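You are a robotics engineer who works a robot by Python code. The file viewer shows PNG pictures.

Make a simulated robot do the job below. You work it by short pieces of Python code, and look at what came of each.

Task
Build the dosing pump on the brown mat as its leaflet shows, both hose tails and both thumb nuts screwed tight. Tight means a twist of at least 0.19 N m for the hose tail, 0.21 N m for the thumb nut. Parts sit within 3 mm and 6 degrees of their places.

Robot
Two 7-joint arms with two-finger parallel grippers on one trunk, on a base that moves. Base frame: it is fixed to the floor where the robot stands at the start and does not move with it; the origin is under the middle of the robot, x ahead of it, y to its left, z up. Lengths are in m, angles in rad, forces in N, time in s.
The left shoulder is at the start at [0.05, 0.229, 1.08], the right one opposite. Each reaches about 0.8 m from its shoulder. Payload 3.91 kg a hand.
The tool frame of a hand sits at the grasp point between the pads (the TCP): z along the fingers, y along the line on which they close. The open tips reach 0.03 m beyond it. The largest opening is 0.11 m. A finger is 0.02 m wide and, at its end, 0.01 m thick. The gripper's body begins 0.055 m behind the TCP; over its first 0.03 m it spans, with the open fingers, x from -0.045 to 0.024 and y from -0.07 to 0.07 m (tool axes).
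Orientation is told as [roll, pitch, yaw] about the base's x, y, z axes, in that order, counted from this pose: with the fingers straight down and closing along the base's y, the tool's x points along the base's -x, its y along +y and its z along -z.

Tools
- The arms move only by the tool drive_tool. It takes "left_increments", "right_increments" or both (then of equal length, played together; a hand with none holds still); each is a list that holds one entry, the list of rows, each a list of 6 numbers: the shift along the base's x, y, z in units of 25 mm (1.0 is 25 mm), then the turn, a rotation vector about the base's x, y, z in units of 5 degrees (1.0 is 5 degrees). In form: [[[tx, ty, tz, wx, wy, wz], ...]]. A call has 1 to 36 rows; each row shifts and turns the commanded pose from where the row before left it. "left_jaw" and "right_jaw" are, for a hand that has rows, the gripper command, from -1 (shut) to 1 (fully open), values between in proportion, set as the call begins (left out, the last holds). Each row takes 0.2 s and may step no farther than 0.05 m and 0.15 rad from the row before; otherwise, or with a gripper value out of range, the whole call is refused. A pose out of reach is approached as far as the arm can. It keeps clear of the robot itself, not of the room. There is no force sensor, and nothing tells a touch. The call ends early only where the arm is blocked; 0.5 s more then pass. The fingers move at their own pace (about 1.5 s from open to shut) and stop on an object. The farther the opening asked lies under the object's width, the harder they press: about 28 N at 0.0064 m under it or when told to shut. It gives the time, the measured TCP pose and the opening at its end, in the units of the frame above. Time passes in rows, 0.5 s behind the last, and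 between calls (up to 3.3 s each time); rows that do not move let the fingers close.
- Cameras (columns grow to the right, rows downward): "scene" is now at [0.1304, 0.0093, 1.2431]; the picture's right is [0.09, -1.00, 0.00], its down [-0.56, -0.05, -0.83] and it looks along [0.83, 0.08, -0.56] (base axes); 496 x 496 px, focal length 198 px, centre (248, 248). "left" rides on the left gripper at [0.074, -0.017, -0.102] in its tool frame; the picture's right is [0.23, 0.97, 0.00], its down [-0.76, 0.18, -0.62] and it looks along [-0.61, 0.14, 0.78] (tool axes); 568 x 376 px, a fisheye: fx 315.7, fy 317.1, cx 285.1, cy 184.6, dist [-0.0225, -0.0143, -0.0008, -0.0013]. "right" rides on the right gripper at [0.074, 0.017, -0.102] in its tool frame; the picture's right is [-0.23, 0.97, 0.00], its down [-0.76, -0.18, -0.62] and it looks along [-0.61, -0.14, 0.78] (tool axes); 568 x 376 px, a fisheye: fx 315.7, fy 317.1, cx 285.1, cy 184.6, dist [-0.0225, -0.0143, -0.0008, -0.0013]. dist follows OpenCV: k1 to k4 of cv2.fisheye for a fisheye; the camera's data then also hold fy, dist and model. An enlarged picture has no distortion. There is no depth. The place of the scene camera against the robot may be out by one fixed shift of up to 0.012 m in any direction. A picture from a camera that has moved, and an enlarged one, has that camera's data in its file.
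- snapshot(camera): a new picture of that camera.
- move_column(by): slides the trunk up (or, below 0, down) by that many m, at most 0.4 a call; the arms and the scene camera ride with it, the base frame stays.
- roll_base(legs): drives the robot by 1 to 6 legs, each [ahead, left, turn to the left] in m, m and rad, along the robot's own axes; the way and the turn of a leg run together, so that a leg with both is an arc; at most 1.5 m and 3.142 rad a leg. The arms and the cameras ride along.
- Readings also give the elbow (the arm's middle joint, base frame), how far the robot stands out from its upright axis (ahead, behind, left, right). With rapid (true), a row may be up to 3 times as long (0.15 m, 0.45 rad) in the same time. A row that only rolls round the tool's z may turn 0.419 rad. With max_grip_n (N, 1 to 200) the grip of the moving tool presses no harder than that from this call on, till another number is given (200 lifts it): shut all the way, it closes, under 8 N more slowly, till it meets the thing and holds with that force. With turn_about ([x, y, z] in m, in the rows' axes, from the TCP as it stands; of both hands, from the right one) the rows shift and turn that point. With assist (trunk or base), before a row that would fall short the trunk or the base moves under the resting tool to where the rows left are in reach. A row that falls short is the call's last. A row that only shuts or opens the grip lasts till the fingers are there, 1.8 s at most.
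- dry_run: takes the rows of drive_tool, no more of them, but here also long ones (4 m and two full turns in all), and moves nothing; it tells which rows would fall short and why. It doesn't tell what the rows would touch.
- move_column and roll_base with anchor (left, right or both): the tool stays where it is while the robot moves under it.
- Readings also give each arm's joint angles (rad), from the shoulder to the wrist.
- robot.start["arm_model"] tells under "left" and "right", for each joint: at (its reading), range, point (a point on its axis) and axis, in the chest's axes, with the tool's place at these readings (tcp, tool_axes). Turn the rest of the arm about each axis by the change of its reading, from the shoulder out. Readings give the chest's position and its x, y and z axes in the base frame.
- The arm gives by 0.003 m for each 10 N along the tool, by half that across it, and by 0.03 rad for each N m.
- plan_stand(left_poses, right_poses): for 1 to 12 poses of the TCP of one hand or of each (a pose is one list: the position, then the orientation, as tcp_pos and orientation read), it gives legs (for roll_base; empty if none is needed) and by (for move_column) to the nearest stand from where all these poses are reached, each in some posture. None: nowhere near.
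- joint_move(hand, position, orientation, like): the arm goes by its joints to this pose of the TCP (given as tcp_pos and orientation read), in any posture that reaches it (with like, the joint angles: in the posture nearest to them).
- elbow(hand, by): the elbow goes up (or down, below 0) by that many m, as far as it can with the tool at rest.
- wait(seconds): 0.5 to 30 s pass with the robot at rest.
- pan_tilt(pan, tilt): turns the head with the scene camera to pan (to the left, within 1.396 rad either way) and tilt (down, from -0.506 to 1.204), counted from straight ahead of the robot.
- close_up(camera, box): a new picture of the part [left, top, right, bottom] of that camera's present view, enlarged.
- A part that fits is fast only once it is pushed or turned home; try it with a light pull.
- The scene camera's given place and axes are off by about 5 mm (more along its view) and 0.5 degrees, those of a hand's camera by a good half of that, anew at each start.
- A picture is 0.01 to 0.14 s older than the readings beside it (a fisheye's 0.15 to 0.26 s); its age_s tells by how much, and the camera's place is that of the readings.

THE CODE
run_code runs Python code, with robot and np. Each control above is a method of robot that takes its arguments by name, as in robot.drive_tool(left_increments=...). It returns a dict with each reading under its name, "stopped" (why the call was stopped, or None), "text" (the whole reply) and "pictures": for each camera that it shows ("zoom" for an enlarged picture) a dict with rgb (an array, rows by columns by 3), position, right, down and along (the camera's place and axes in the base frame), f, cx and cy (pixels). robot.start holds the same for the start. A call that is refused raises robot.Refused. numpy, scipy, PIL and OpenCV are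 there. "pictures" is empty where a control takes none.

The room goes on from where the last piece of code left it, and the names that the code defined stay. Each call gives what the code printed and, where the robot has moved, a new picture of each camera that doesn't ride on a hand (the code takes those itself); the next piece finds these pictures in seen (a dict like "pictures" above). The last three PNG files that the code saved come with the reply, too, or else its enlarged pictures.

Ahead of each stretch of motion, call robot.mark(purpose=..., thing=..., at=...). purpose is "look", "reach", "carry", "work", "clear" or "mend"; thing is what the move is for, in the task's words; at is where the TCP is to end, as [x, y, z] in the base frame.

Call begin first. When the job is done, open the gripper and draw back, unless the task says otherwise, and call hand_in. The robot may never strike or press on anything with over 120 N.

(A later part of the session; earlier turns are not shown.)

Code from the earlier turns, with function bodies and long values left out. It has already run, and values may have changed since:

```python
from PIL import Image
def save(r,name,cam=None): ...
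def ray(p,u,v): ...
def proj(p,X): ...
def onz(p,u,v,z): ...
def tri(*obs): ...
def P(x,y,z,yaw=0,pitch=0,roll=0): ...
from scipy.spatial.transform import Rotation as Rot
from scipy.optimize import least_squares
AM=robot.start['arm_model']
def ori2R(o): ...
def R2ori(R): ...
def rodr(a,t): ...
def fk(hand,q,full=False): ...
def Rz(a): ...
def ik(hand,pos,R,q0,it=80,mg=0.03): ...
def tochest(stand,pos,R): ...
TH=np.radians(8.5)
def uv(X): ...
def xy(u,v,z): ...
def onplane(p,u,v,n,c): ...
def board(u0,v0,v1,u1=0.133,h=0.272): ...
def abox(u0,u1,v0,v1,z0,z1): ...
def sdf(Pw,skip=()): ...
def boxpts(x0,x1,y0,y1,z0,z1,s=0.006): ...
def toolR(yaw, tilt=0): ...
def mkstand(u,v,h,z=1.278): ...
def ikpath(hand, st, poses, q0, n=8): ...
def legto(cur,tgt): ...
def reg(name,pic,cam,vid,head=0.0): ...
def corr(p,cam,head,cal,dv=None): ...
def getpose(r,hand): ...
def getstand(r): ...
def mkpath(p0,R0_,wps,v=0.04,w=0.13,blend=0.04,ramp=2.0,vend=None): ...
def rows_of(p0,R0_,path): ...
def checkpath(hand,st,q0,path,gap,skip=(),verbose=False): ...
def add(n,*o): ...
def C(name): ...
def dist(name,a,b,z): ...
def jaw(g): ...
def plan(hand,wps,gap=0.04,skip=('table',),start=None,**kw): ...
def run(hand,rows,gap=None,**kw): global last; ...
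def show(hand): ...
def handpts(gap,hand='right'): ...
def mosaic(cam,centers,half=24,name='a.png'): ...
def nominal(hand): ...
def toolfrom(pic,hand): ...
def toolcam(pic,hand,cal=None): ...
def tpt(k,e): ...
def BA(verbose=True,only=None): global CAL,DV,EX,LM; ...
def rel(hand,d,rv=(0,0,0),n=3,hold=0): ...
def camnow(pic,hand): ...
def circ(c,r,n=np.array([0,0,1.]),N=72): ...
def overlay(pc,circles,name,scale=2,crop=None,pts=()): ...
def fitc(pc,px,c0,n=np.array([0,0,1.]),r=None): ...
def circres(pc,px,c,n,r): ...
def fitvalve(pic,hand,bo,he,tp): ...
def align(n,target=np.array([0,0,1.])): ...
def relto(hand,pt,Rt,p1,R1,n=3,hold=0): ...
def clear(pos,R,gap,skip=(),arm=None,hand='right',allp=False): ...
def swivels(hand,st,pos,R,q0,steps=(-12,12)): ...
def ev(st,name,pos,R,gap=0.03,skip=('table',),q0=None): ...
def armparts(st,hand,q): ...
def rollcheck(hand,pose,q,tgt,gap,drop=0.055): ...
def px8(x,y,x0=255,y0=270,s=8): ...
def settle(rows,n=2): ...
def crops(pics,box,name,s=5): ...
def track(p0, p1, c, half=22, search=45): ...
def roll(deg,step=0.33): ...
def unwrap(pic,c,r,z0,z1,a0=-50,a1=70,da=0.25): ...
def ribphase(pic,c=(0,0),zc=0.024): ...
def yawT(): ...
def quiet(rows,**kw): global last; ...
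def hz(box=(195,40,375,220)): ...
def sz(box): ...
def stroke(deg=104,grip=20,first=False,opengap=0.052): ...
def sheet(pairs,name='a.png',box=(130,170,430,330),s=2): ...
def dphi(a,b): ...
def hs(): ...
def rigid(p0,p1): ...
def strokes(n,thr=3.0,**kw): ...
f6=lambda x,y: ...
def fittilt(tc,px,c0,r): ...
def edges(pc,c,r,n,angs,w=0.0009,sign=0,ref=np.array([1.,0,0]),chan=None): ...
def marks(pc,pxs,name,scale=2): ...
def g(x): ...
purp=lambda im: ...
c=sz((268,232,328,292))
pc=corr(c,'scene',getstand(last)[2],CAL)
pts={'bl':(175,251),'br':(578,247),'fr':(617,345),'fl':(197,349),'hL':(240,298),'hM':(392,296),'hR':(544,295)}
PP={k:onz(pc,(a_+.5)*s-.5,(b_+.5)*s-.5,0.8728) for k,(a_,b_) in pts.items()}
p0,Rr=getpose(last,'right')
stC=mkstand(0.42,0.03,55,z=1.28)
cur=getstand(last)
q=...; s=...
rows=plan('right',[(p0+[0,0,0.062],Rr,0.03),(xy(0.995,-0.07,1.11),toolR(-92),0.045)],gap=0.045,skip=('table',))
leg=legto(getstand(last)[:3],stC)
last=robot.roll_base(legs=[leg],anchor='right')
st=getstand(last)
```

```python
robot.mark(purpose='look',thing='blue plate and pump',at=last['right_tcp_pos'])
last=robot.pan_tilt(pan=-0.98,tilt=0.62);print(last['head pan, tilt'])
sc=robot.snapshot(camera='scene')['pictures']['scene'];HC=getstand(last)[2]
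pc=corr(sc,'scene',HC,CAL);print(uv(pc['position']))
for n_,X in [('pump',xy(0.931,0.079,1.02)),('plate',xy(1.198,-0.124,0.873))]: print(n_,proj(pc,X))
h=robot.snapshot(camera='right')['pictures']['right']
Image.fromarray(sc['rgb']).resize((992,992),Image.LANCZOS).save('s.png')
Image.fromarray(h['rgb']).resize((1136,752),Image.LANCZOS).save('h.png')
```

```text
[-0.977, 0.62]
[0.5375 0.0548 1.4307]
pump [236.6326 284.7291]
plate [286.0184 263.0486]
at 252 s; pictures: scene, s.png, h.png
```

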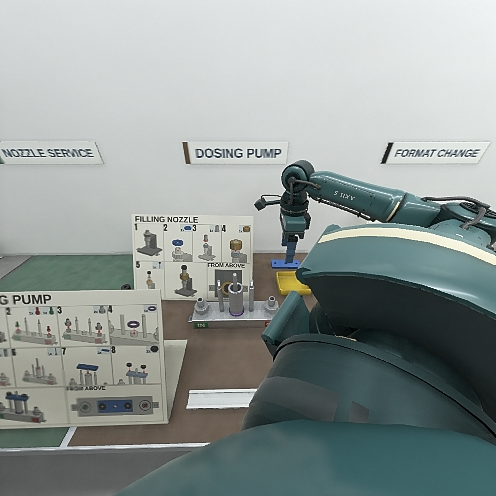

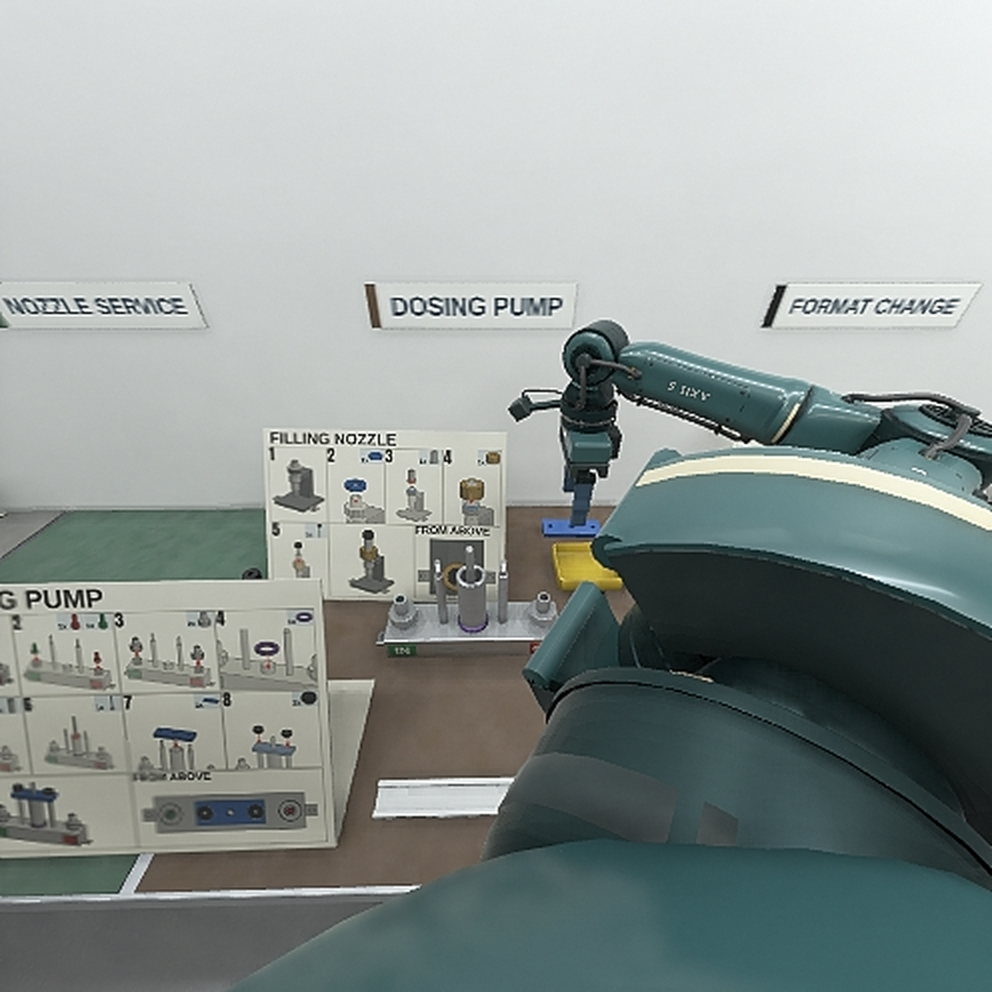

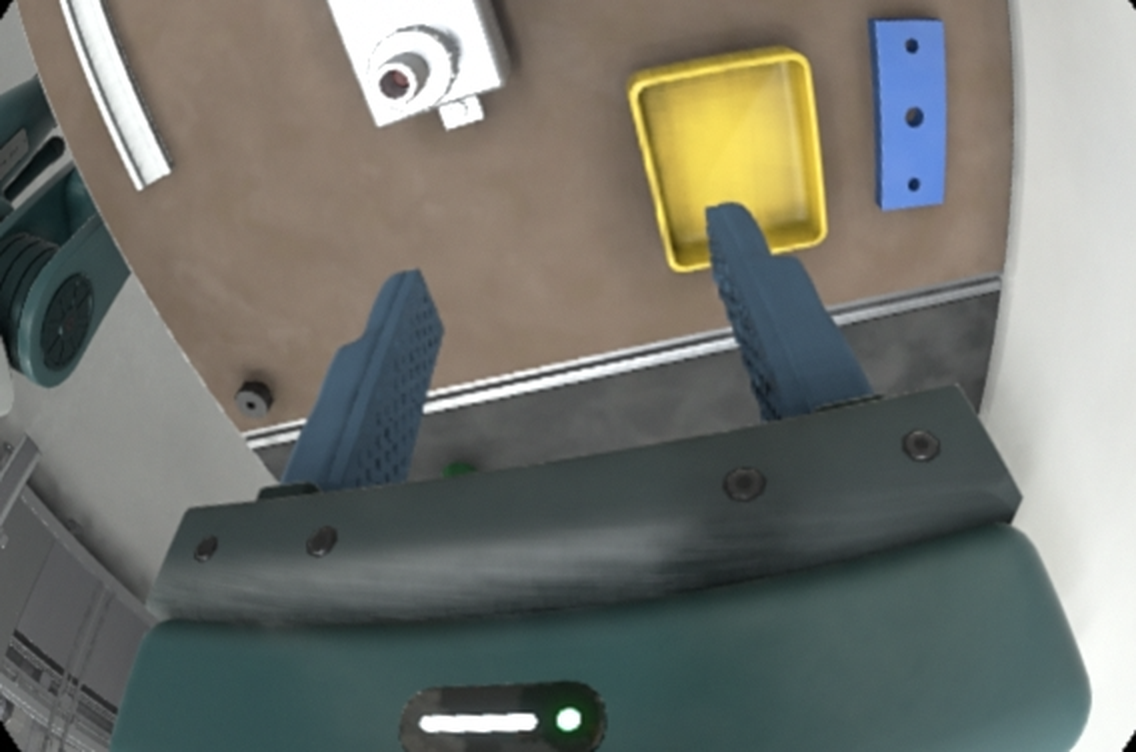

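```python
hp0=hz((400,0,515,115));sp0=sz((196,250,279,333));sp1=sz((250,230,333,313))
Image.fromarray(hp0['rgb']).resize((hp0['rgb'].shape[1]*2,hp0['rgb'].shape[0]*2),Image.LANCZOS).save('h.png')
Image.fromarray(sp0['rgb']).resize((992,992),Image.LANCZOS).save('s.png')
print(hp0['rgb'].shape,sp0['rgb'].shape)
def darkblobs(p,minA=15):
    im=p['rgb'].astype(float);blue=(im[...,2]-im[...,0]>45)&(im[...,2]>110)
    from scipy import ndimage as ni
    lab,n=ni.label(blue);k=np.argmax(ni.sum(blue,lab,range(1,n+1)))+1;m=lab==k;holes=ni.binary_fill_holes(m)&~m
    l2,n2=ni.label(holes);return [(np.array(ni.center_of_mass(l2==i))[::-1],int((l2==i).sum())) for i in range(1,n2+1) if (l2==i).sum()>minA]
pc=camnow(hp0,'right')
for cxy,a_ in darkblobs(hp0): print(cxy,a_,uv(onz(pc,*cxy,0.873)))
```

```text
(568, 568, 3) (496, 496, 3)
[228.1089 223.6918] 597 [ 1.1996 -0.0799  0.873 ]
[206.2873 352.2245] 891 [ 1.1976 -0.1259  0.873 ]
[188.1525 460.0938] 341 [ 1.1958 -0.172   0.873 ]
at 252 s; pictures: h.png, s.png
```

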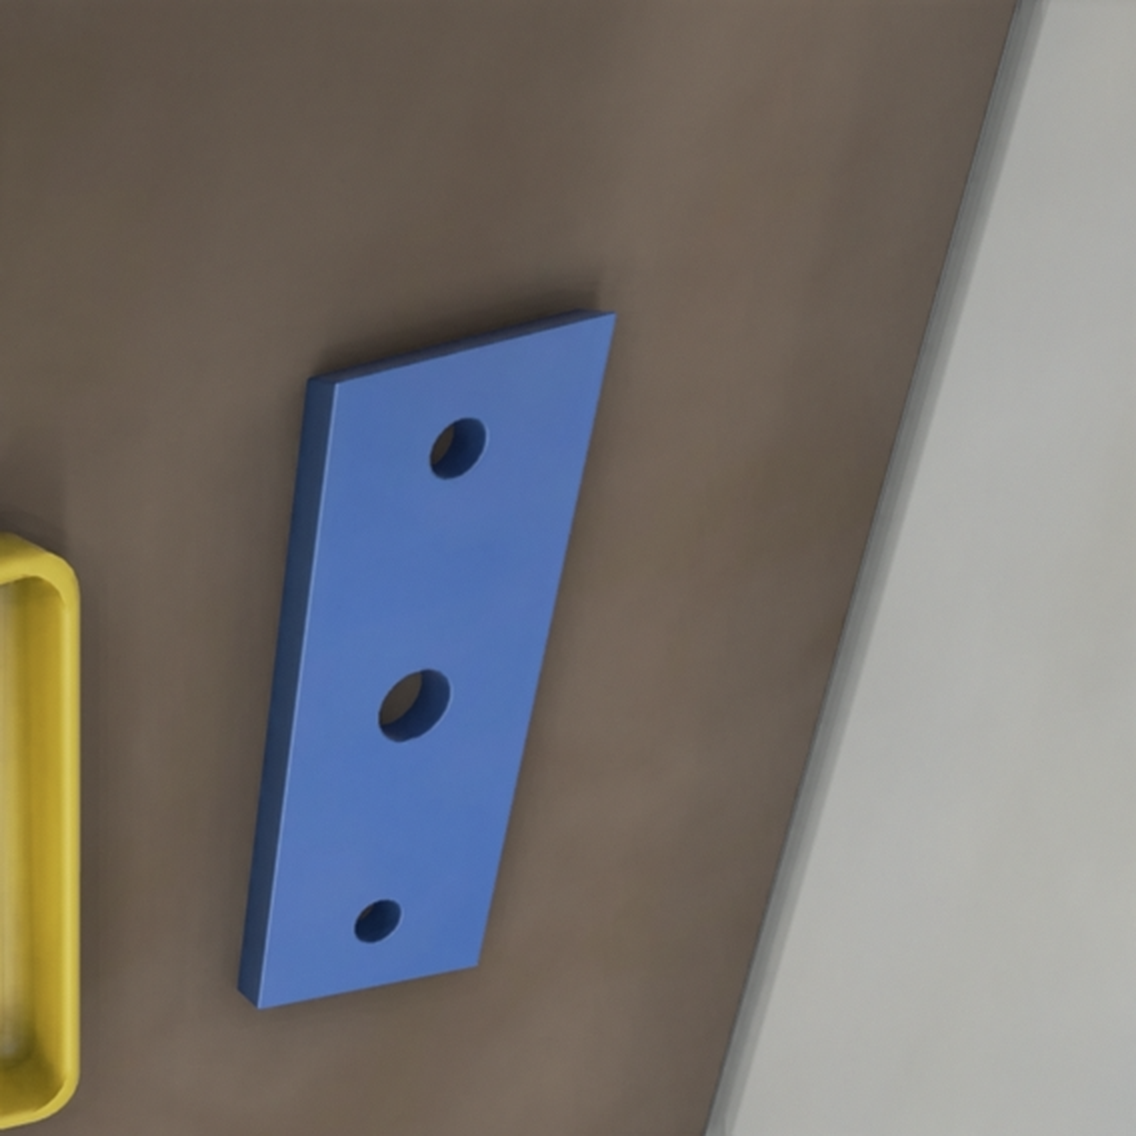

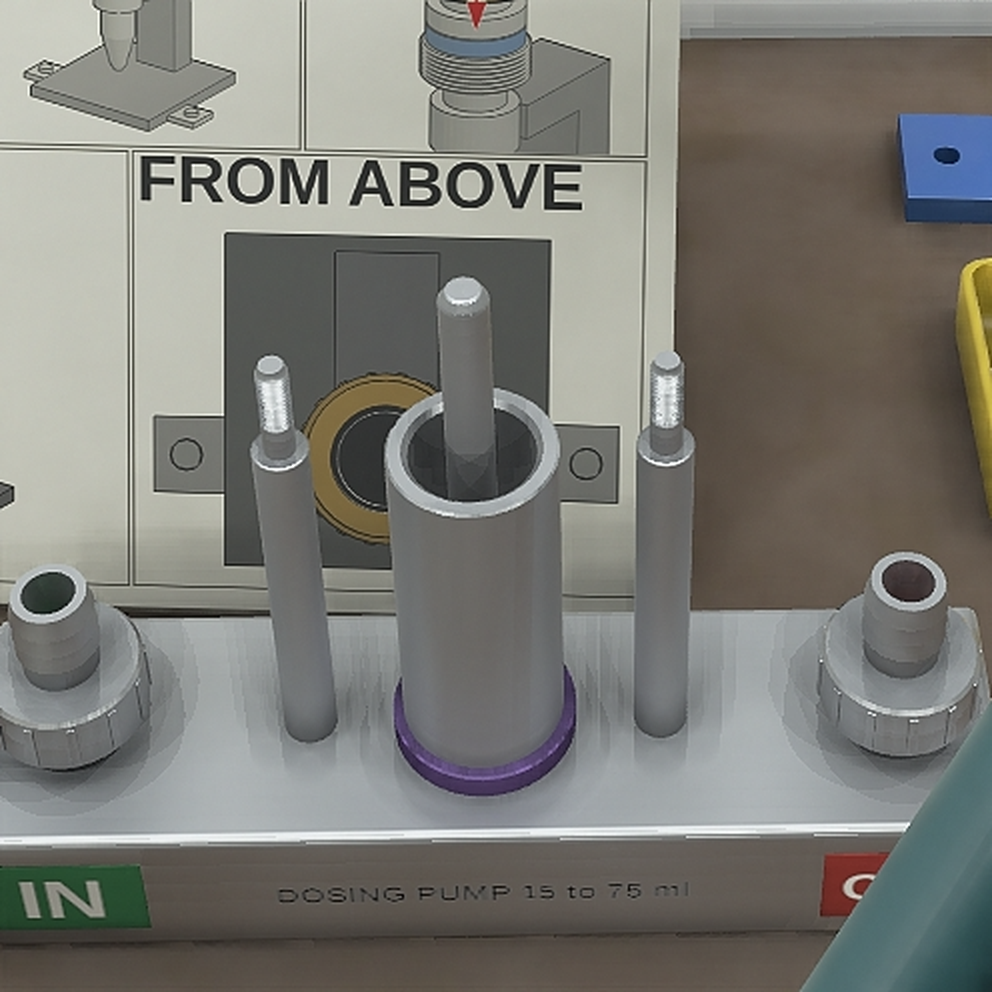

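```python
pc=corr(sp0,'scene',HC,CAL)
for n_,(a_,b_),z_ in [('pist',(463,292),1.058),('rL',(270,364),1.036),('rR',(666.5,359),1.036),('cyl',(472,451),1.009)]:
    print(n_,uv(onz(pc,a_/2-.25,b_/2-.25,z_)))
rows=plan('right',[(xy(1.198,-0.125,0.99),toolR(-92.3),0.045),(xy(1.198,-0.125,0.935),toolR(-92.3),0.025)],gap=0.066,skip=('table',))
```

```text
pist [0.9329 0.0832 1.058 ]
rL [0.9326 0.1287 1.036 ]
rR [0.9331 0.0365 1.036 ]
cyl [0.9301 0.0826 1.009 ]
rows 10 ik err 0.0002 q [ 1.39  1.33 -2.13  0.7  -0.99  1.09 -1.34] [(0.028, 9, ('fing', 'tray')), (0.0322, 4, ('cam', 'nozleaf')), (0.0451, 7, ('body', 'wall')), (0.0506, 7, ('fing', 'wall')), (0.0586, 7, ('cam', 'wall'))]
dry: every row is in reach
at 252 s; pictures: scene
```

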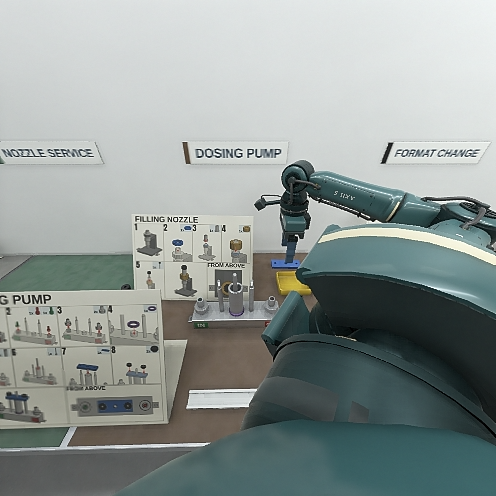

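```python
robot.mark(purpose='reach',thing='blue plate',at=[float(x) for x in xy(1.198,-0.125,0.894)])
run('right',settle(rows,1),gap=0.066)
hp1=hz((150,0,400,250));Image.fromarray(hp1['rgb']).resize((1136,1136),Image.LANCZOS).save('h.png')
pc=camnow(hp1,'right')
for cxy,a_ in darkblobs(hp1): print(cxy,a_,uv(onz(pc,*cxy,0.873)))
sp2=sz((250,230,333,313));Image.fromarray(sp2['rgb']).resize((992,992),Image.LANCZOS).save('s.png')
```

```text
t 254.1 stopped None uvz [ 1.1977 -0.1258  0.9349] rpy(table) [ -0.1  -0.1 -92.4] gap 0.0663 q [1.361, 1.335, -2.093, 0.702, -1.004, 1.091, -1.333] elbow [ 0.9274 -0.1592  1.2565] chestz 1.2825
[268.2502 129.7273] 1155 [ 1.2004 -0.0793  0.873 ]
[307.5737 285.3375] 1363 [ 1.1985 -0.1238  0.873 ]
[336.6138 400.3348] 448 [ 1.1966 -0.1685  0.873 ]
at 254 s; pictures: scene, h.png, s.png
```

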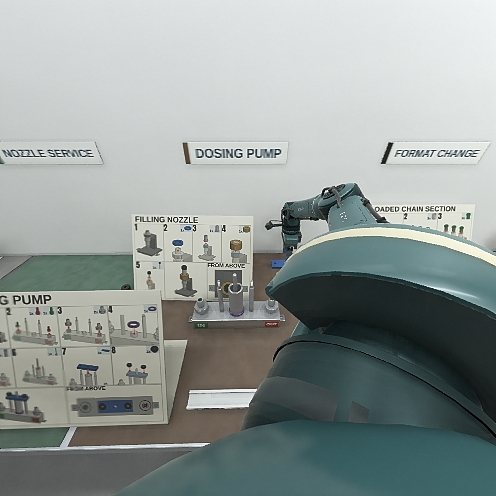

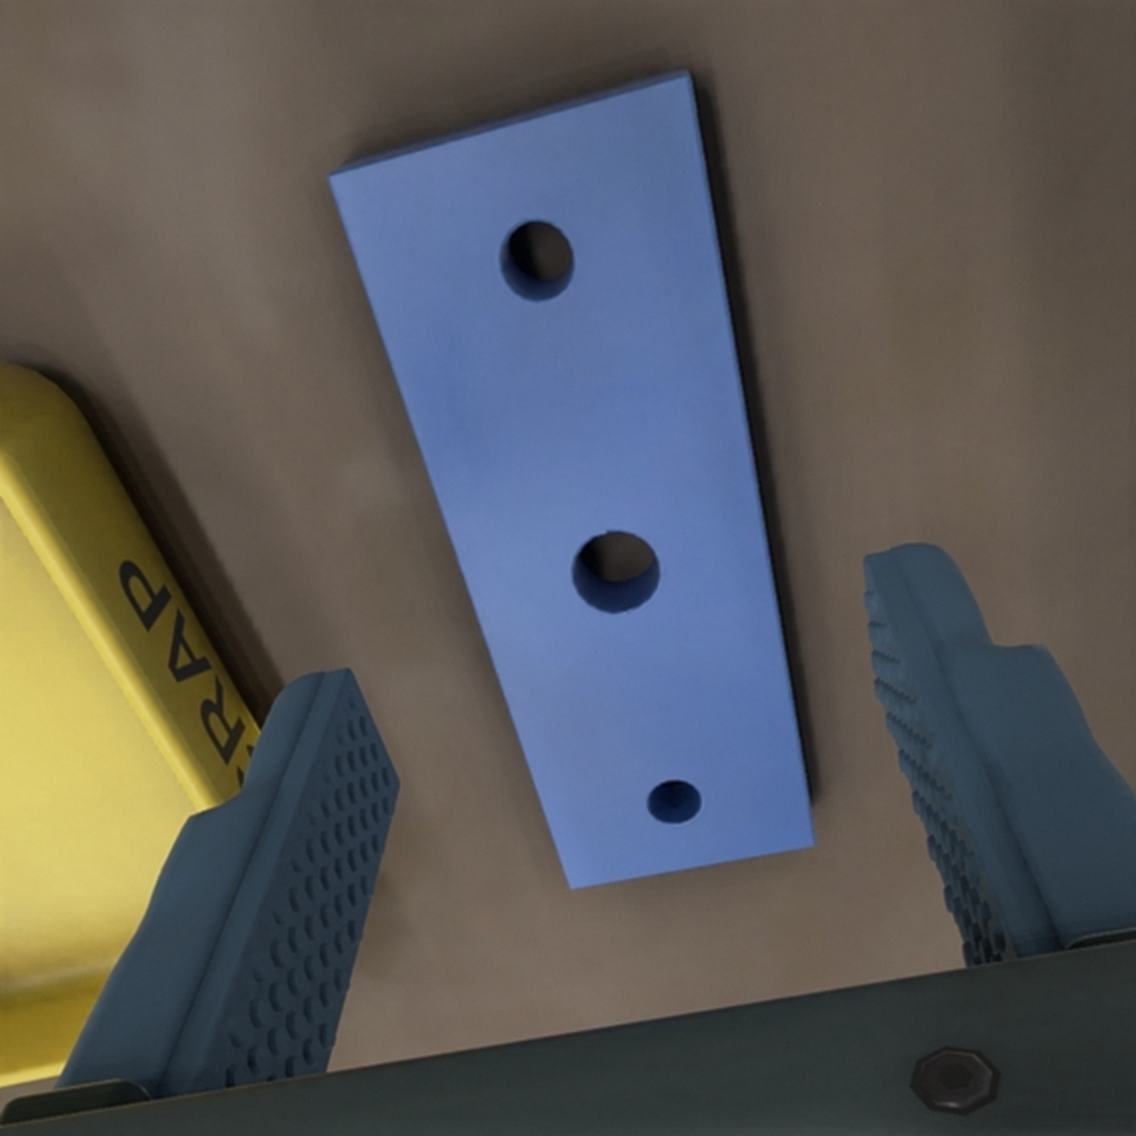

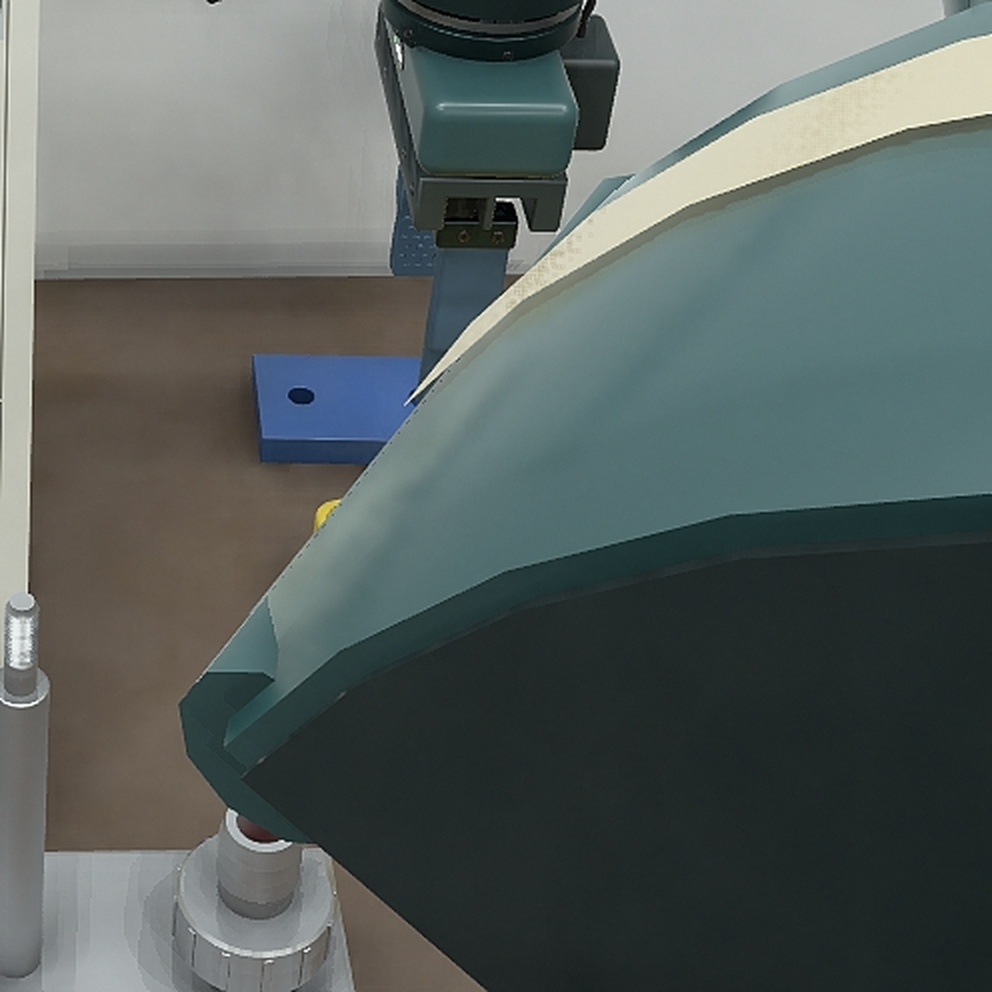

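```python
r=robot.close_up(camera='right',box=[150,0,400,250]);hp1=r['pictures']['zoom'];print(r['text'][:200],hp1.get('age_s'))
pc=camnow(hp1,'right')
B=darkblobs(hp1)
for cxy,a_ in B: print(cxy,a_,uv(onz(pc,*cxy,0.873)))
tc=toolcam(hp1,'right')
for z_ in (0.060,0.062,0.064,0.066):
    X=[onz(tc,*cxy,z_) for cxy,_ in B];print(z_,np.round(X,4).tolist(),np.linalg.norm(X[0]-X[2]).round(4))
print(uv(toolfrom(hp1,'right')[0]))
```

```text
1.84 times; it has an f, cx and cy of its own 0.227
[268.2626 129.7227] 1154 [ 1.2004 -0.0793  0.873 ]
[307.5585 285.3414] 1359 [ 1.1985 -0.1238  0.873 ]
[336.6211 400.3229] 446 [ 1.1966 -0.1685  0.873 ]
0.06 [[0.0463, 0.0003, 0.06], [0.0023, 0.0002, 0.06], [-0.0418, 0.0002, 0.06]] 0.0881
0.062 [[0.0459, 0.0001, 0.062], [0.0014, 0.0, 0.062], [-0.0432, -0.0, 0.062]] 0.0891
0.064 [[0.0456, -0.0001, 0.064], [0.0005, -0.0002, 0.064], [-0.0446, -0.0002, 0.064]] 0.0902
0.066 [[0.0452, -0.0004, 0.066], [-0.0004, -0.0004, 0.066], [-0.046, -0.0005, 0.066]] 0.0913
[ 1.1985 -0.1252  0.9352]
at 254 s; pictures: 512_zoom.png
```

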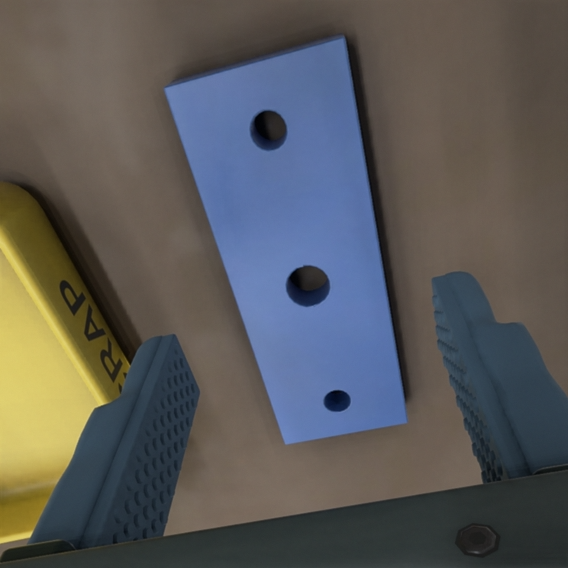

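```python
cor={'a':(329.5,176.5),'b':(689,70.5),'c':(814,846.5),'d':(570.5,888.5)}
for z_ in (0.062,0.0645,0.067):
    X={k:onz(tc,a_/2-.25,b_/2-.25,z_) for k,(a_,b_) in cor.items()};H=[onz(tc,*cxy,z_) for cxy,_ in B]
    print(z_,'s',np.linalg.norm(H[0]-H[2]).round(4),'W',np.linalg.norm(X['a']-X['b']).round(4),np.linalg.norm(X['c']-X['d']).round(4),'L',np.linalg.norm(X['a']-X['d']).round(4),np.linalg.norm(X['b']-X['c']).round(4))
    for Hc,r_ in zip(H,(0.005,0.007,0.005)):
        e=edges(tc,Hc,r_*0.98,np.array([0,0,1.]),np.arange(0,360,15),w=0.001,sign=1,chan=lambda im:im[...,2]);print('   ',fitc(tc,e,Hc))
# thickness from first view
pc=camnow(hp0,'right')
for (t_,b_) in [((337,383),(308,379)),((260,1008),(239,989))]:
    T_=onz(pc,t_[0]/2-.25,t_[1]/2-.25,0.873)
    ds=[(np.linalg.norm(proj(pc,T_-[0,0,h_])-(np.array(b_)/2-.25)),h_) for h_ in np.arange(0.008,0.016,0.0002)];print(uv(T_),min(ds))
pc=corr(sp0,'scene',HC,CAL)
print('tails',uv(onz(pc,47/2-.25,594/2-.25,0.96)),uv(onz(pc,908/2-.25,578/2-.25,0.96)))
print(CAL)
```

```text
0.062 s 0.0891 W 0.046 0.0458 L 0.1195 0.1205
    (array([0.0458, 0.    , 0.062 ]), np.float64(0.004740153082858316), 0.00023353054687938034)
    (array([ 0.0012, -0.    ,  0.062 ]), np.float64(0.00667769783976651), 0.0001402445568442828)
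    (array([-0.0433, -0.    ,  0.062 ]), np.float64(0.004699299248639438), 0.0002458499098885285)
0.0645 s 0.0905 W 0.0467 0.0465 L 0.1213 0.1223
    (array([ 0.0453, -0.0003,  0.0645]), np.float64(0.004806895507570069), 0.00023520549742216037)
    (array([ 0.0001, -0.0003,  0.0645]), np.float64(0.006777137943285009), 0.00014095754617212894)
    (array([-0.0451, -0.0003,  0.0645]), np.float64(0.0047674831011143), 0.00026372927046636706)
0.067 s 0.0918 W 0.0474 0.0472 L 0.1231 0.1241
    (array([ 0.0449, -0.0005,  0.067 ]), np.float64(0.0048812581750059935), 0.0002376304501541587)
    (array([-0.001 , -0.0006,  0.067 ]), np.float64(0.006875494128437623), 0.00014256942124699426)
    (array([-0.0469, -0.0006,  0.067 ]), np.float64(0.004840109057924419), 0.0002409850713683626)
[ 1.1767 -0.0632  0.873 ] (np.float64(0.5240674674407485), np.float64(0.01160000000000001))
[ 1.1719 -0.1869  0.873 ] (np.float64(0.19403466704004504), np.float64(0.011400000000000009))
tails [0.9292 0.1902 0.96  ] [ 0.9315 -0.0253  0.96  ]
{'scene': array([-0.002 ,  0.0043,  0.0008, -0.0045,  0.0007, -0.004 ,  0.0015,
       -0.0014, -0.008 ]), 'left': array([-0.0008,  0.0008,  0.0019, -0.0014, -0.0005, -0.0009]), 'right': array([ 0.0008,  0.    , -0.0036, -0.0001, -0.0007,  0.001 ])}
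at 254 s; pictures: none, as the robot has not moved
```

```python
pt,Rt=toolfrom(hp1,'right');p0,Rr=getpose(last,'right')
d=Rt@np.array([-0.0005,-0.0004,0])+[0,0,-0.039]
run('right',rel('right',d,n=4,hold=1),gap=0.062)
hp2=hz((150,0,400,250));Image.fromarray(hp2['rgb']).resize((1136,1136),Image.LANCZOS).save('h.png')
tc2=toolcam(hp2,'right');B2=darkblobs(hp2)
for z_ in (0.022,0.024,0.026,0.028):
    X=[onz(tc2,*cxy,z_) for cxy,_ in B2];print(z_,np.round(X,4).tolist(),np.linalg.norm(X[0]-X[2]).round(4))
print(uv(toolfrom(hp2,'right')[0]))
```

```text
t 255.3 stopped None uvz [ 1.1969 -0.1256  0.8948] rpy(table) [ -0.1   0.1 -92.4] gap 0.0625 q [1.164, 1.234, -2.053, 0.553, -0.836, 1.038, -1.426] elbow [ 0.9295 -0.138   1.2237] chestz 1.2825
0.022 [[0.0457, 0.001, 0.022], [0.0007, 0.0009, 0.022], [-0.0445, 0.0008, 0.022]] 0.0902
0.024 [[0.0453, 0.0007, 0.024], [-0.0005, 0.0006, 0.024], [-0.0464, 0.0005, 0.024]] 0.0917
0.026 [[0.0448, 0.0004, 0.026], [-0.0017, 0.0004, 0.026], [-0.0483, 0.0003, 0.026]] 0.0931
0.028 [[0.0443, 0.0001, 0.028], [-0.0029, 0.0001, 0.028], [-0.0502, -0.0, 0.028]] 0.0945
[ 1.1975 -0.1251  0.8966]
at 255 s; pictures: scene, h.png
```

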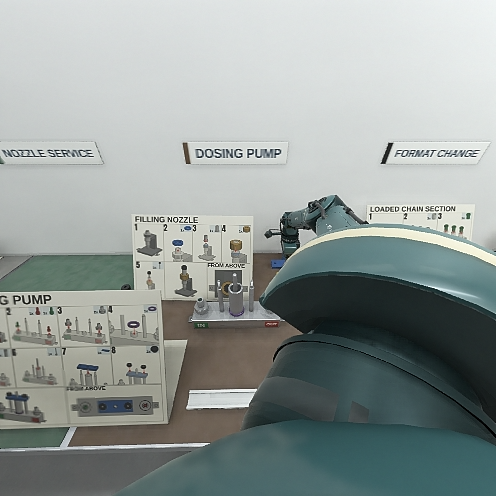

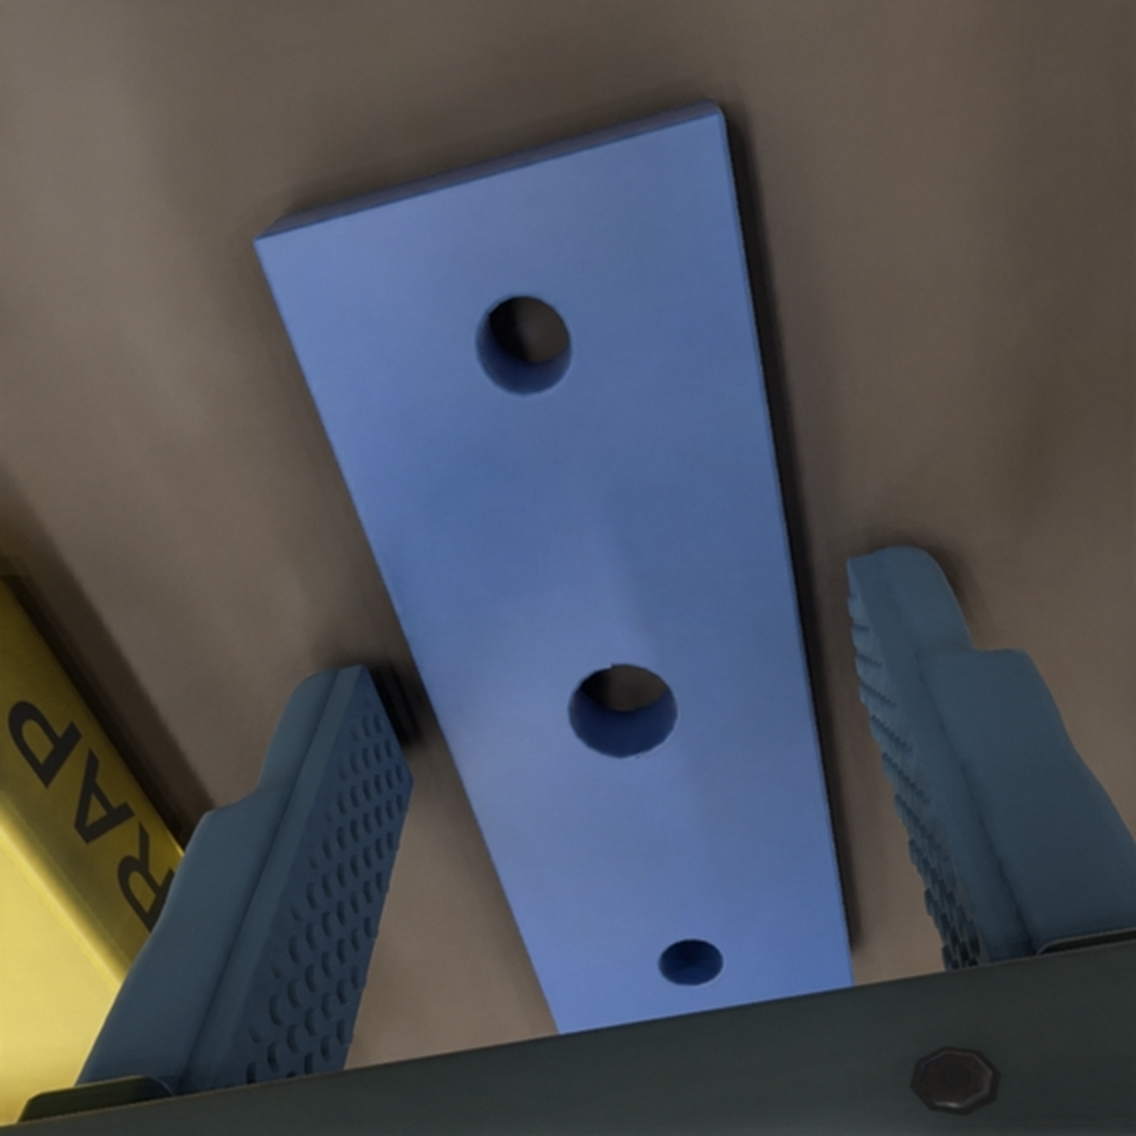

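```python
d=Rt@np.array([0.0,0.0005,0])+[0,0,-0.001]
run('right',rel('right',d,n=1,hold=4),gap=0.0)
hp3=hz((150,0,400,250));Image.fromarray(hp3['rgb']).resize((1136,1136),Image.LANCZOS).save('h.png')
tc3=toolcam(hp3,'right');B3=darkblobs(hp3)
for z_ in (0.020,0.022,0.024):
    X=[onz(tc3,*cxy,z_) for cxy,_ in B3];print(z_,np.round(X,4).tolist(),np.linalg.norm(X[0]-X[2]).round(4))
```

```text
t 256.4 stopped None uvz [ 1.1963 -0.1257  0.8955] rpy(table) [ -0.1   0.1 -92.4] gap 0.0477 q [1.161, 1.232, -2.053, 0.552, -0.834, 1.035, -1.428] elbow [ 0.9295 -0.138   1.2237] chestz 1.2825
0.02 [[0.0455, 0.0001, 0.02], [0.0003, 0.0001, 0.02], [-0.0451, 0.0001, 0.02]] 0.0905
0.022 [[0.045, -0.0002, 0.022], [-0.0009, -0.0002, 0.022], [-0.047, -0.0002, 0.022]] 0.092
0.024 [[0.0445, -0.0005, 0.024], [-0.0021, -0.0005, 0.024], [-0.0489, -0.0005, 0.024]] 0.0934
at 256 s; pictures: scene, h.png
```

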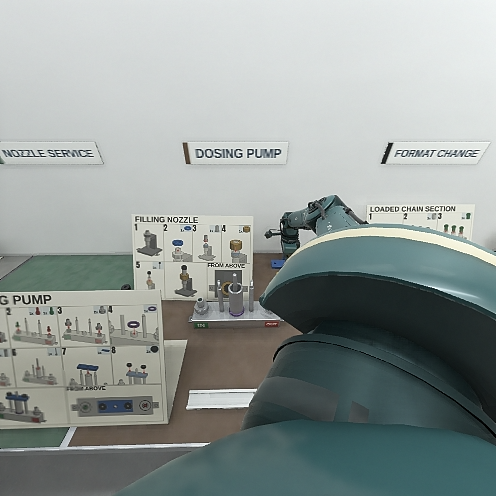

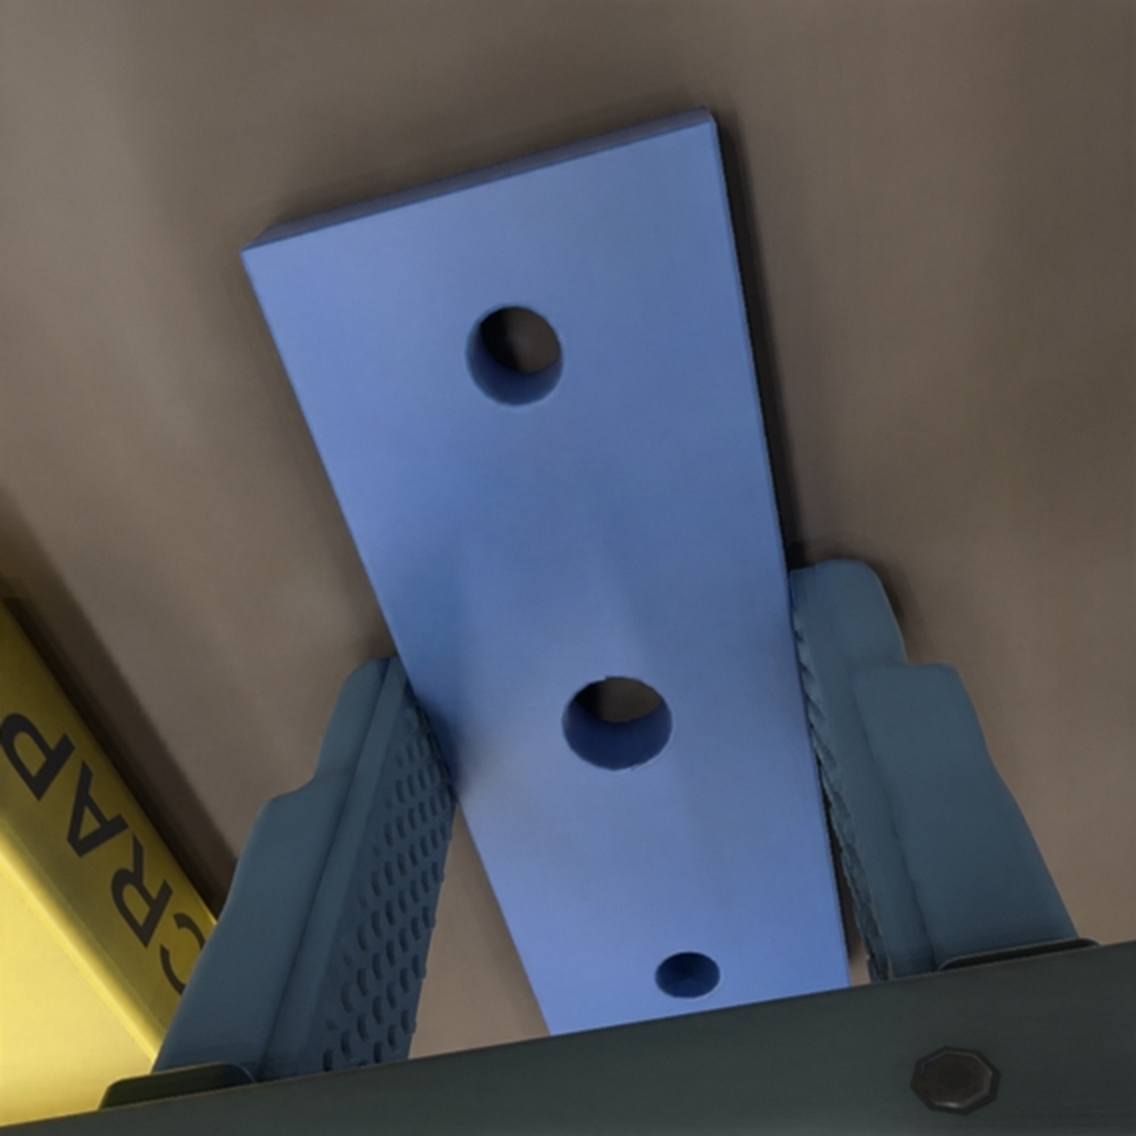

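```python
PL=boxpts(-0.063,0.061,-0.024,0.024,0.022,0.034,0.006)
def loadcheck(hand,rows,P_,skip=('table',)):
    p,R=getpose(last,hand);w={}
    for i,r_ in enumerate(rows):
        p=p+np.array(r_[:3])*0.025;R=Rot.from_rotvec(np.array(r_[3:])*np.radians(5)).as_matrix()@R
        for o,d in sdf(p+P_@R.T,skip).items():
            if d.min()<w.get(o,(9,))[0]: w[o]=(round(float(d.min()),4),i)
    print('load',sorted([(v,k) for k,v in w.items()])[:5])
rows=plan('right',[(xy(1.192,-0.128,0.955),toolR(-92.3),0.025),(xy(0.975,-0.10,1.108),toolR(-90.5),0.042),(xy(0.9315,0.0805,1.108),toolR(-89.8),0.035)],gap=0.047,skip=('table',))
loadcheck('right',rows,PL)
```

```text
rows 17 ik err 0.0002 q [ 1.78  1.56 -1.73  2.14 -1.54  1.61 -0.03] [(0.0222, 15, ('fing', 'pistonP')), (0.027, 0, ('fing', 'tray')), (0.0385, 5, ('cam', 'nozleaf')), (0.0394, 13, ('fing', 'rodRt')), (0.0471, 0, ('body', 'wall'))]
dry: every row is in reach
load [((0.014, 13), 'pistonP'), ((0.036, 12), 'rodRt'), ((0.036, 15), 'rodLt'), ((0.0385, 2), 'tray'), ((0.065, 12), 'rodR')]
at 256 s; pictures: scene
```

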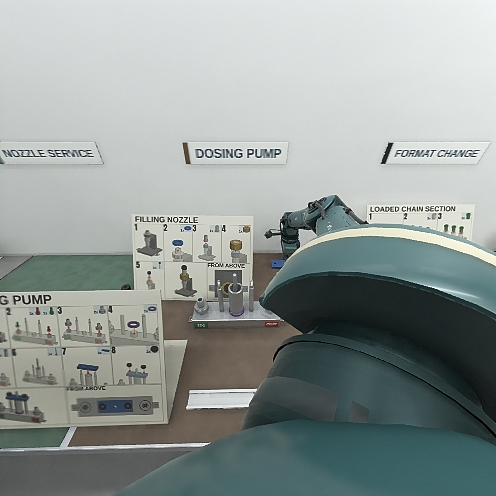

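```python
rows=plan('right',[(xy(1.192,-0.128,0.955),toolR(-92.3),0.025),(xy(1.02,-0.10,1.095),toolR(-90.8),0.042),(xy(0.987,0.077,1.106),toolR(-89.8),0.038)],gap=0.047,skip=('table',))
loadcheck('right',rows,PL)
robot.mark(purpose='carry',thing='blue plate',at=[float(x) for x in xy(0.931,0.079,1.043)])
run('right',settle(rows,2))
hp4=hz((100,0,400,300));Image.fromarray(hp4['rgb']).resize((1136,1136),Image.LANCZOS).save('h.png')
SC=[196,232,279,315]
sp4=sz(SC);Image.fromarray(sp4['rgb']).resize((992,992),Image.LANCZOS).save('s.png')
tc4=toolcam(hp4,'right');B4=darkblobs(hp4)
for z_ in (0.022,):
    X=[onz(tc4,*cxy,z_) for cxy,_ in B4];print(z_,np.round(X,4).tolist())
```

```text
rows 15 ik err 0.0002 q [ 1.81  1.53 -1.77  1.94 -1.55  1.6  -0.21] [(0.0218, 14, ('fing', 'pistonP')), (0.0271, 0, ('fing', 'tray')), (0.0366, 5, ('cam', 'nozleaf')), (0.0419, 12, ('fing', 'rodRt')), (0.0471, 0, ('body', 'wall'))]
dry: every row is in reach
load [((0.0284, 14), 'pistonP'), ((0.0387, 2), 'tray'), ((0.0431, 14), 'rodLt'), ((0.0434, 14), 'rodRt'), ((0.0632, 12), 'cylP')]
t 259.9 stopped None uvz [0.9886 0.078  1.105 ] rpy(table) [  0.    0.  -89.7] gap 0.0477 q [1.703, 1.529, -1.67, 1.937, -1.557, 1.599, -0.209] elbow [ 0.9082 -0.2125  1.2899] chestz 1.2841
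0.022 [[0.0452, -0.0003, 0.022], [-0.0008, -0.0002, 0.022], [-0.0468, 0.0, 0.022]]
at 260 s; pictures: scene, h.png, s.png
```

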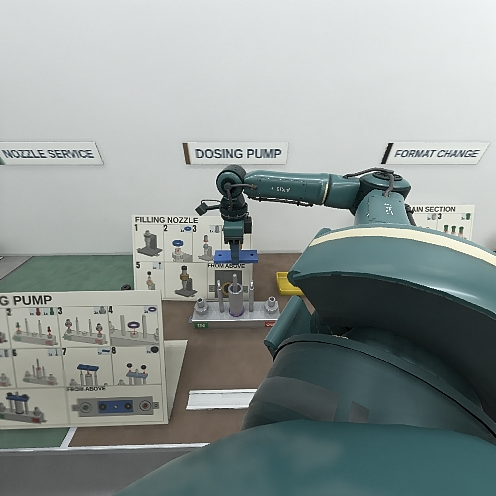

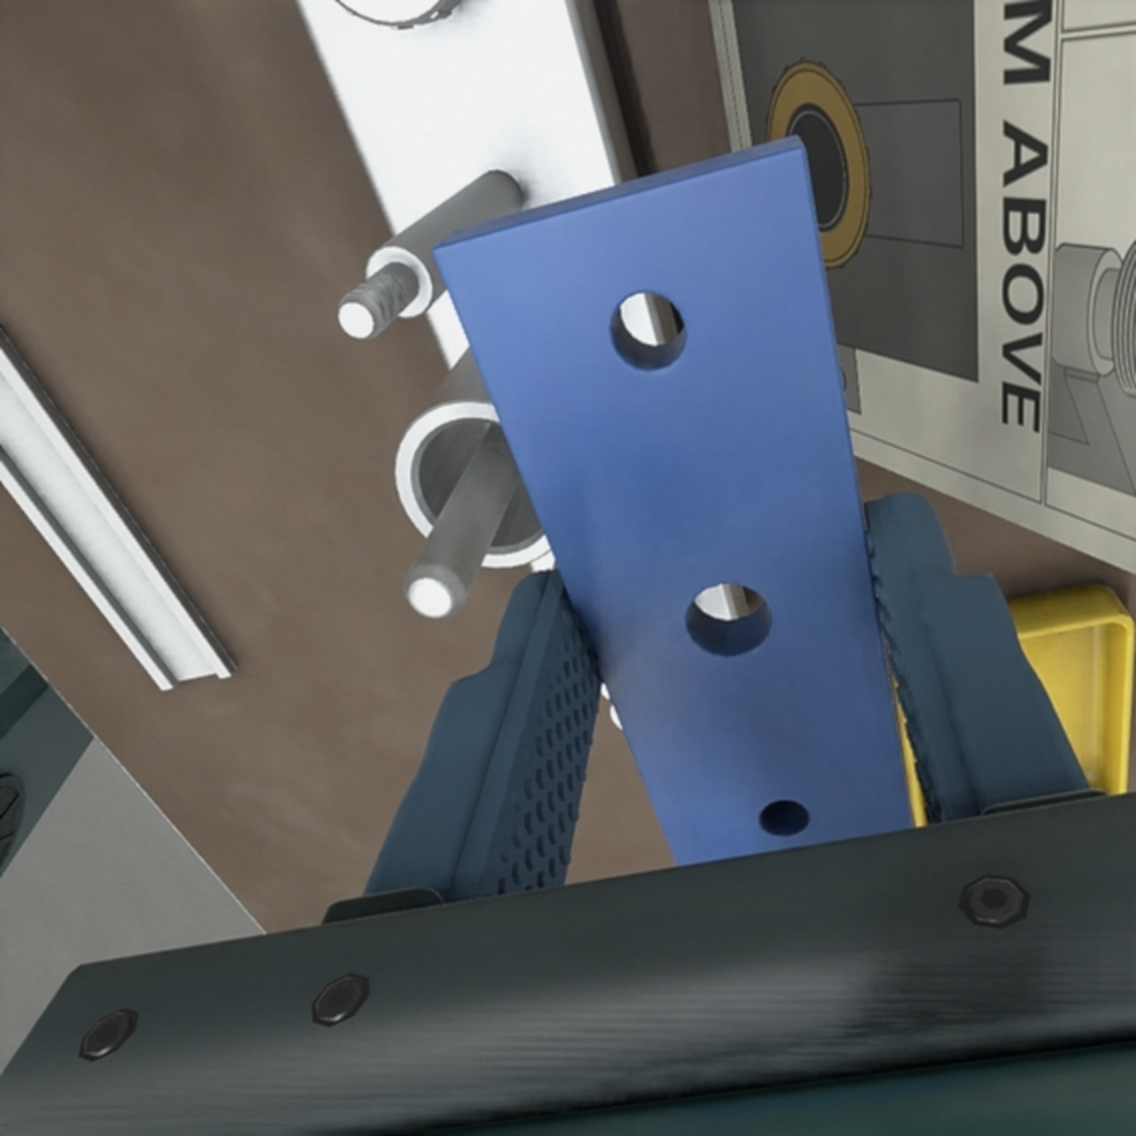

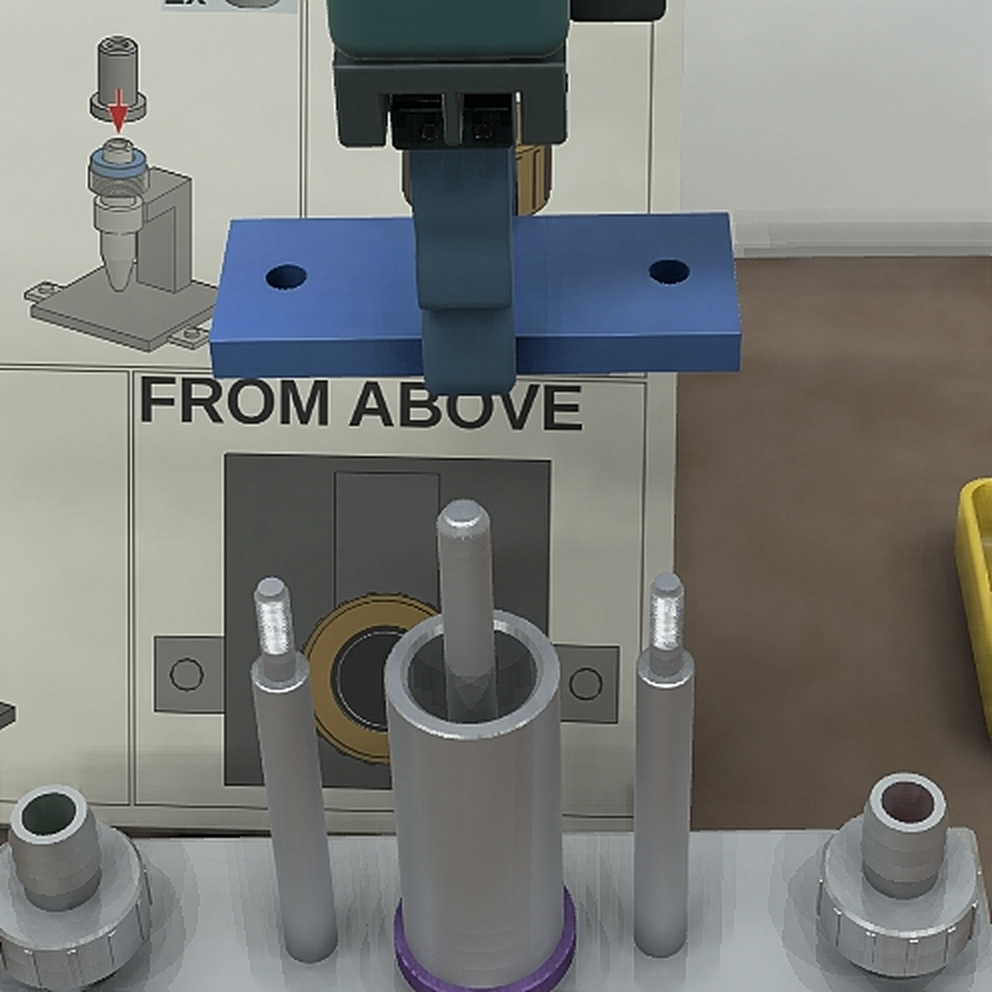

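```python
def bright(p,guess,rad,thr):
    g=p['rgb'].astype(float).mean(2);yy,xx=np.mgrid[:g.shape[0],:g.shape[1]]
    m=(np.hypot(xx-guess[0],yy-guess[1])<rad)&(g>thr);return np.array([xx[m].mean(),yy[m].mean()]),m.sum()
pt,Rt=toolfrom(hp4,'right');hc=camnow(hp4,'right');scn=corr(sp4,'scene',HC,CAL)
print(uv(pt),np.degrees(R2ori(Rz(TH).T@Rt)))
HT=[np.array([0.0452,-0.0003,0.022]),np.array([-0.0008,-0.0002,0.022]),np.array([-0.0468,0.0,0.022])]
h2=lambda a:np.array(a)/2-.25
feat=[(HT[0],(286,276.7)),(HT[2],(669.5,271.3)),(np.array([0.0612,0.0236,0.022]),(231,219.5)),(np.array([0.0612,-0.0242,0.022]),(210.5,341)),(np.array([-0.0628,0.024,0.022]),(728.5,212.5)),(np.array([-0.0628,-0.0238,0.022]),(741,335)),(np.array([0.0612,-0.0242,0.034]),(214.5,377)),(np.array([-0.0628,-0.0238,0.034]),(740.5,371))]
def shifted(p,d): q=dict(p);q['position']=p['position']+d;return q
s_=least_squares(lambda d:np.r_[np.concatenate([proj(shifted(scn,d),pt+Rt@X)-h2(px) for X,px in feat]),d*50],np.zeros(3));print(uv(s_.x),s_.fun.round(2))
sc2=shifted(scn,s_.x)
a,_=bright(hp4,h2((430,597)),13,235);b,_=bright(hp4,h2((356,319)),11,235);print(a*2,b*2)
P_,e1=tri((hc,*a),(sc2,*h2((463,514))));L_,e2=tri((hc,*b),(sc2,*h2((270.5,586.5))))
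print('pist',uv(P_),e1,'rodL',uv(L_),e2,'rodR',uv(onz(sc2,*h2((666.7,581.5)),L_[2])))
print('holes',[uv(pt+Rt@X) for X in HT])
for z_ in (1.007,1.009):
    e=edges(hc,xy(0.9315,0.079,z_),0.0205,np.array([0,0,1.]),np.arange(100,290,10),w=0.003,sign=-1);c_=fitc(hc,e,xy(0.9315,0.079,z_));print(z_,'cyl',uv(c_[0]),c_[1:])
```

```text
[0.9888 0.0786 1.1068] [  0.1064   0.0035 -89.5915]
[-0.002  -0.003   0.0023] [ 0.79 -0.07 -0.32  0.08  0.45 -0.59 -0.59 -0.27  0.21 -0.27  0.11 -0.99
 -0.09  1.43 -0.49  0.64 -0.08 -0.16  0.12]
[430.8357 597.1737] [355.1492 319.3481]
pist [0.931  0.0803 1.0603] [0.0001, 0.0001] rodL [0.9308 0.1258 1.0379] [0.0, 0.0] rodR [0.9313 0.0335 1.0379]
holes [array([0.9882, 0.1238, 1.0848]), array([0.9886, 0.0778, 1.0848]), array([0.9892, 0.0318, 1.0848])]
1.007 cyl [0.9294 0.0792 1.007 ] (np.float64(0.020752898055983595), 0.000157817683499855)
1.009 cyl [0.9298 0.0797 1.009 ] (np.float64(0.02050302557893612), 0.0018392655176048302)
at 260 s; pictures: none, as the robot has not moved
```

```python
d=xy(-0.0576,0.002,0)
rows=rel('right',d+[0,0,-0.004],rv=(0,0,np.radians(-0.3)),n=4);rows.append([0,0,-0.004/0.025,0,0,0])
run('right',settle(rows,2))
hp5=hz((150,0,400,250));Image.fromarray(hp5['rgb']).resize((1136,1136),Image.LANCZOS).save('h.png')
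sp5=sz(SC);Image.fromarray(sp5['rgb']).resize((992,992),Image.LANCZOS).save('s.png')
```

```text
t 261.4 stopped None uvz [0.9306 0.0787 1.0983] rpy(table) [ -0.2   0.1 -90.1] gap 0.0477 q [1.674, 1.562, -1.662, 2.145, -1.559, 1.581, -0.028] elbow [ 0.9028 -0.2208  1.2865] chestz 1.2841
at 261 s; pictures: scene, h.png, s.png
```

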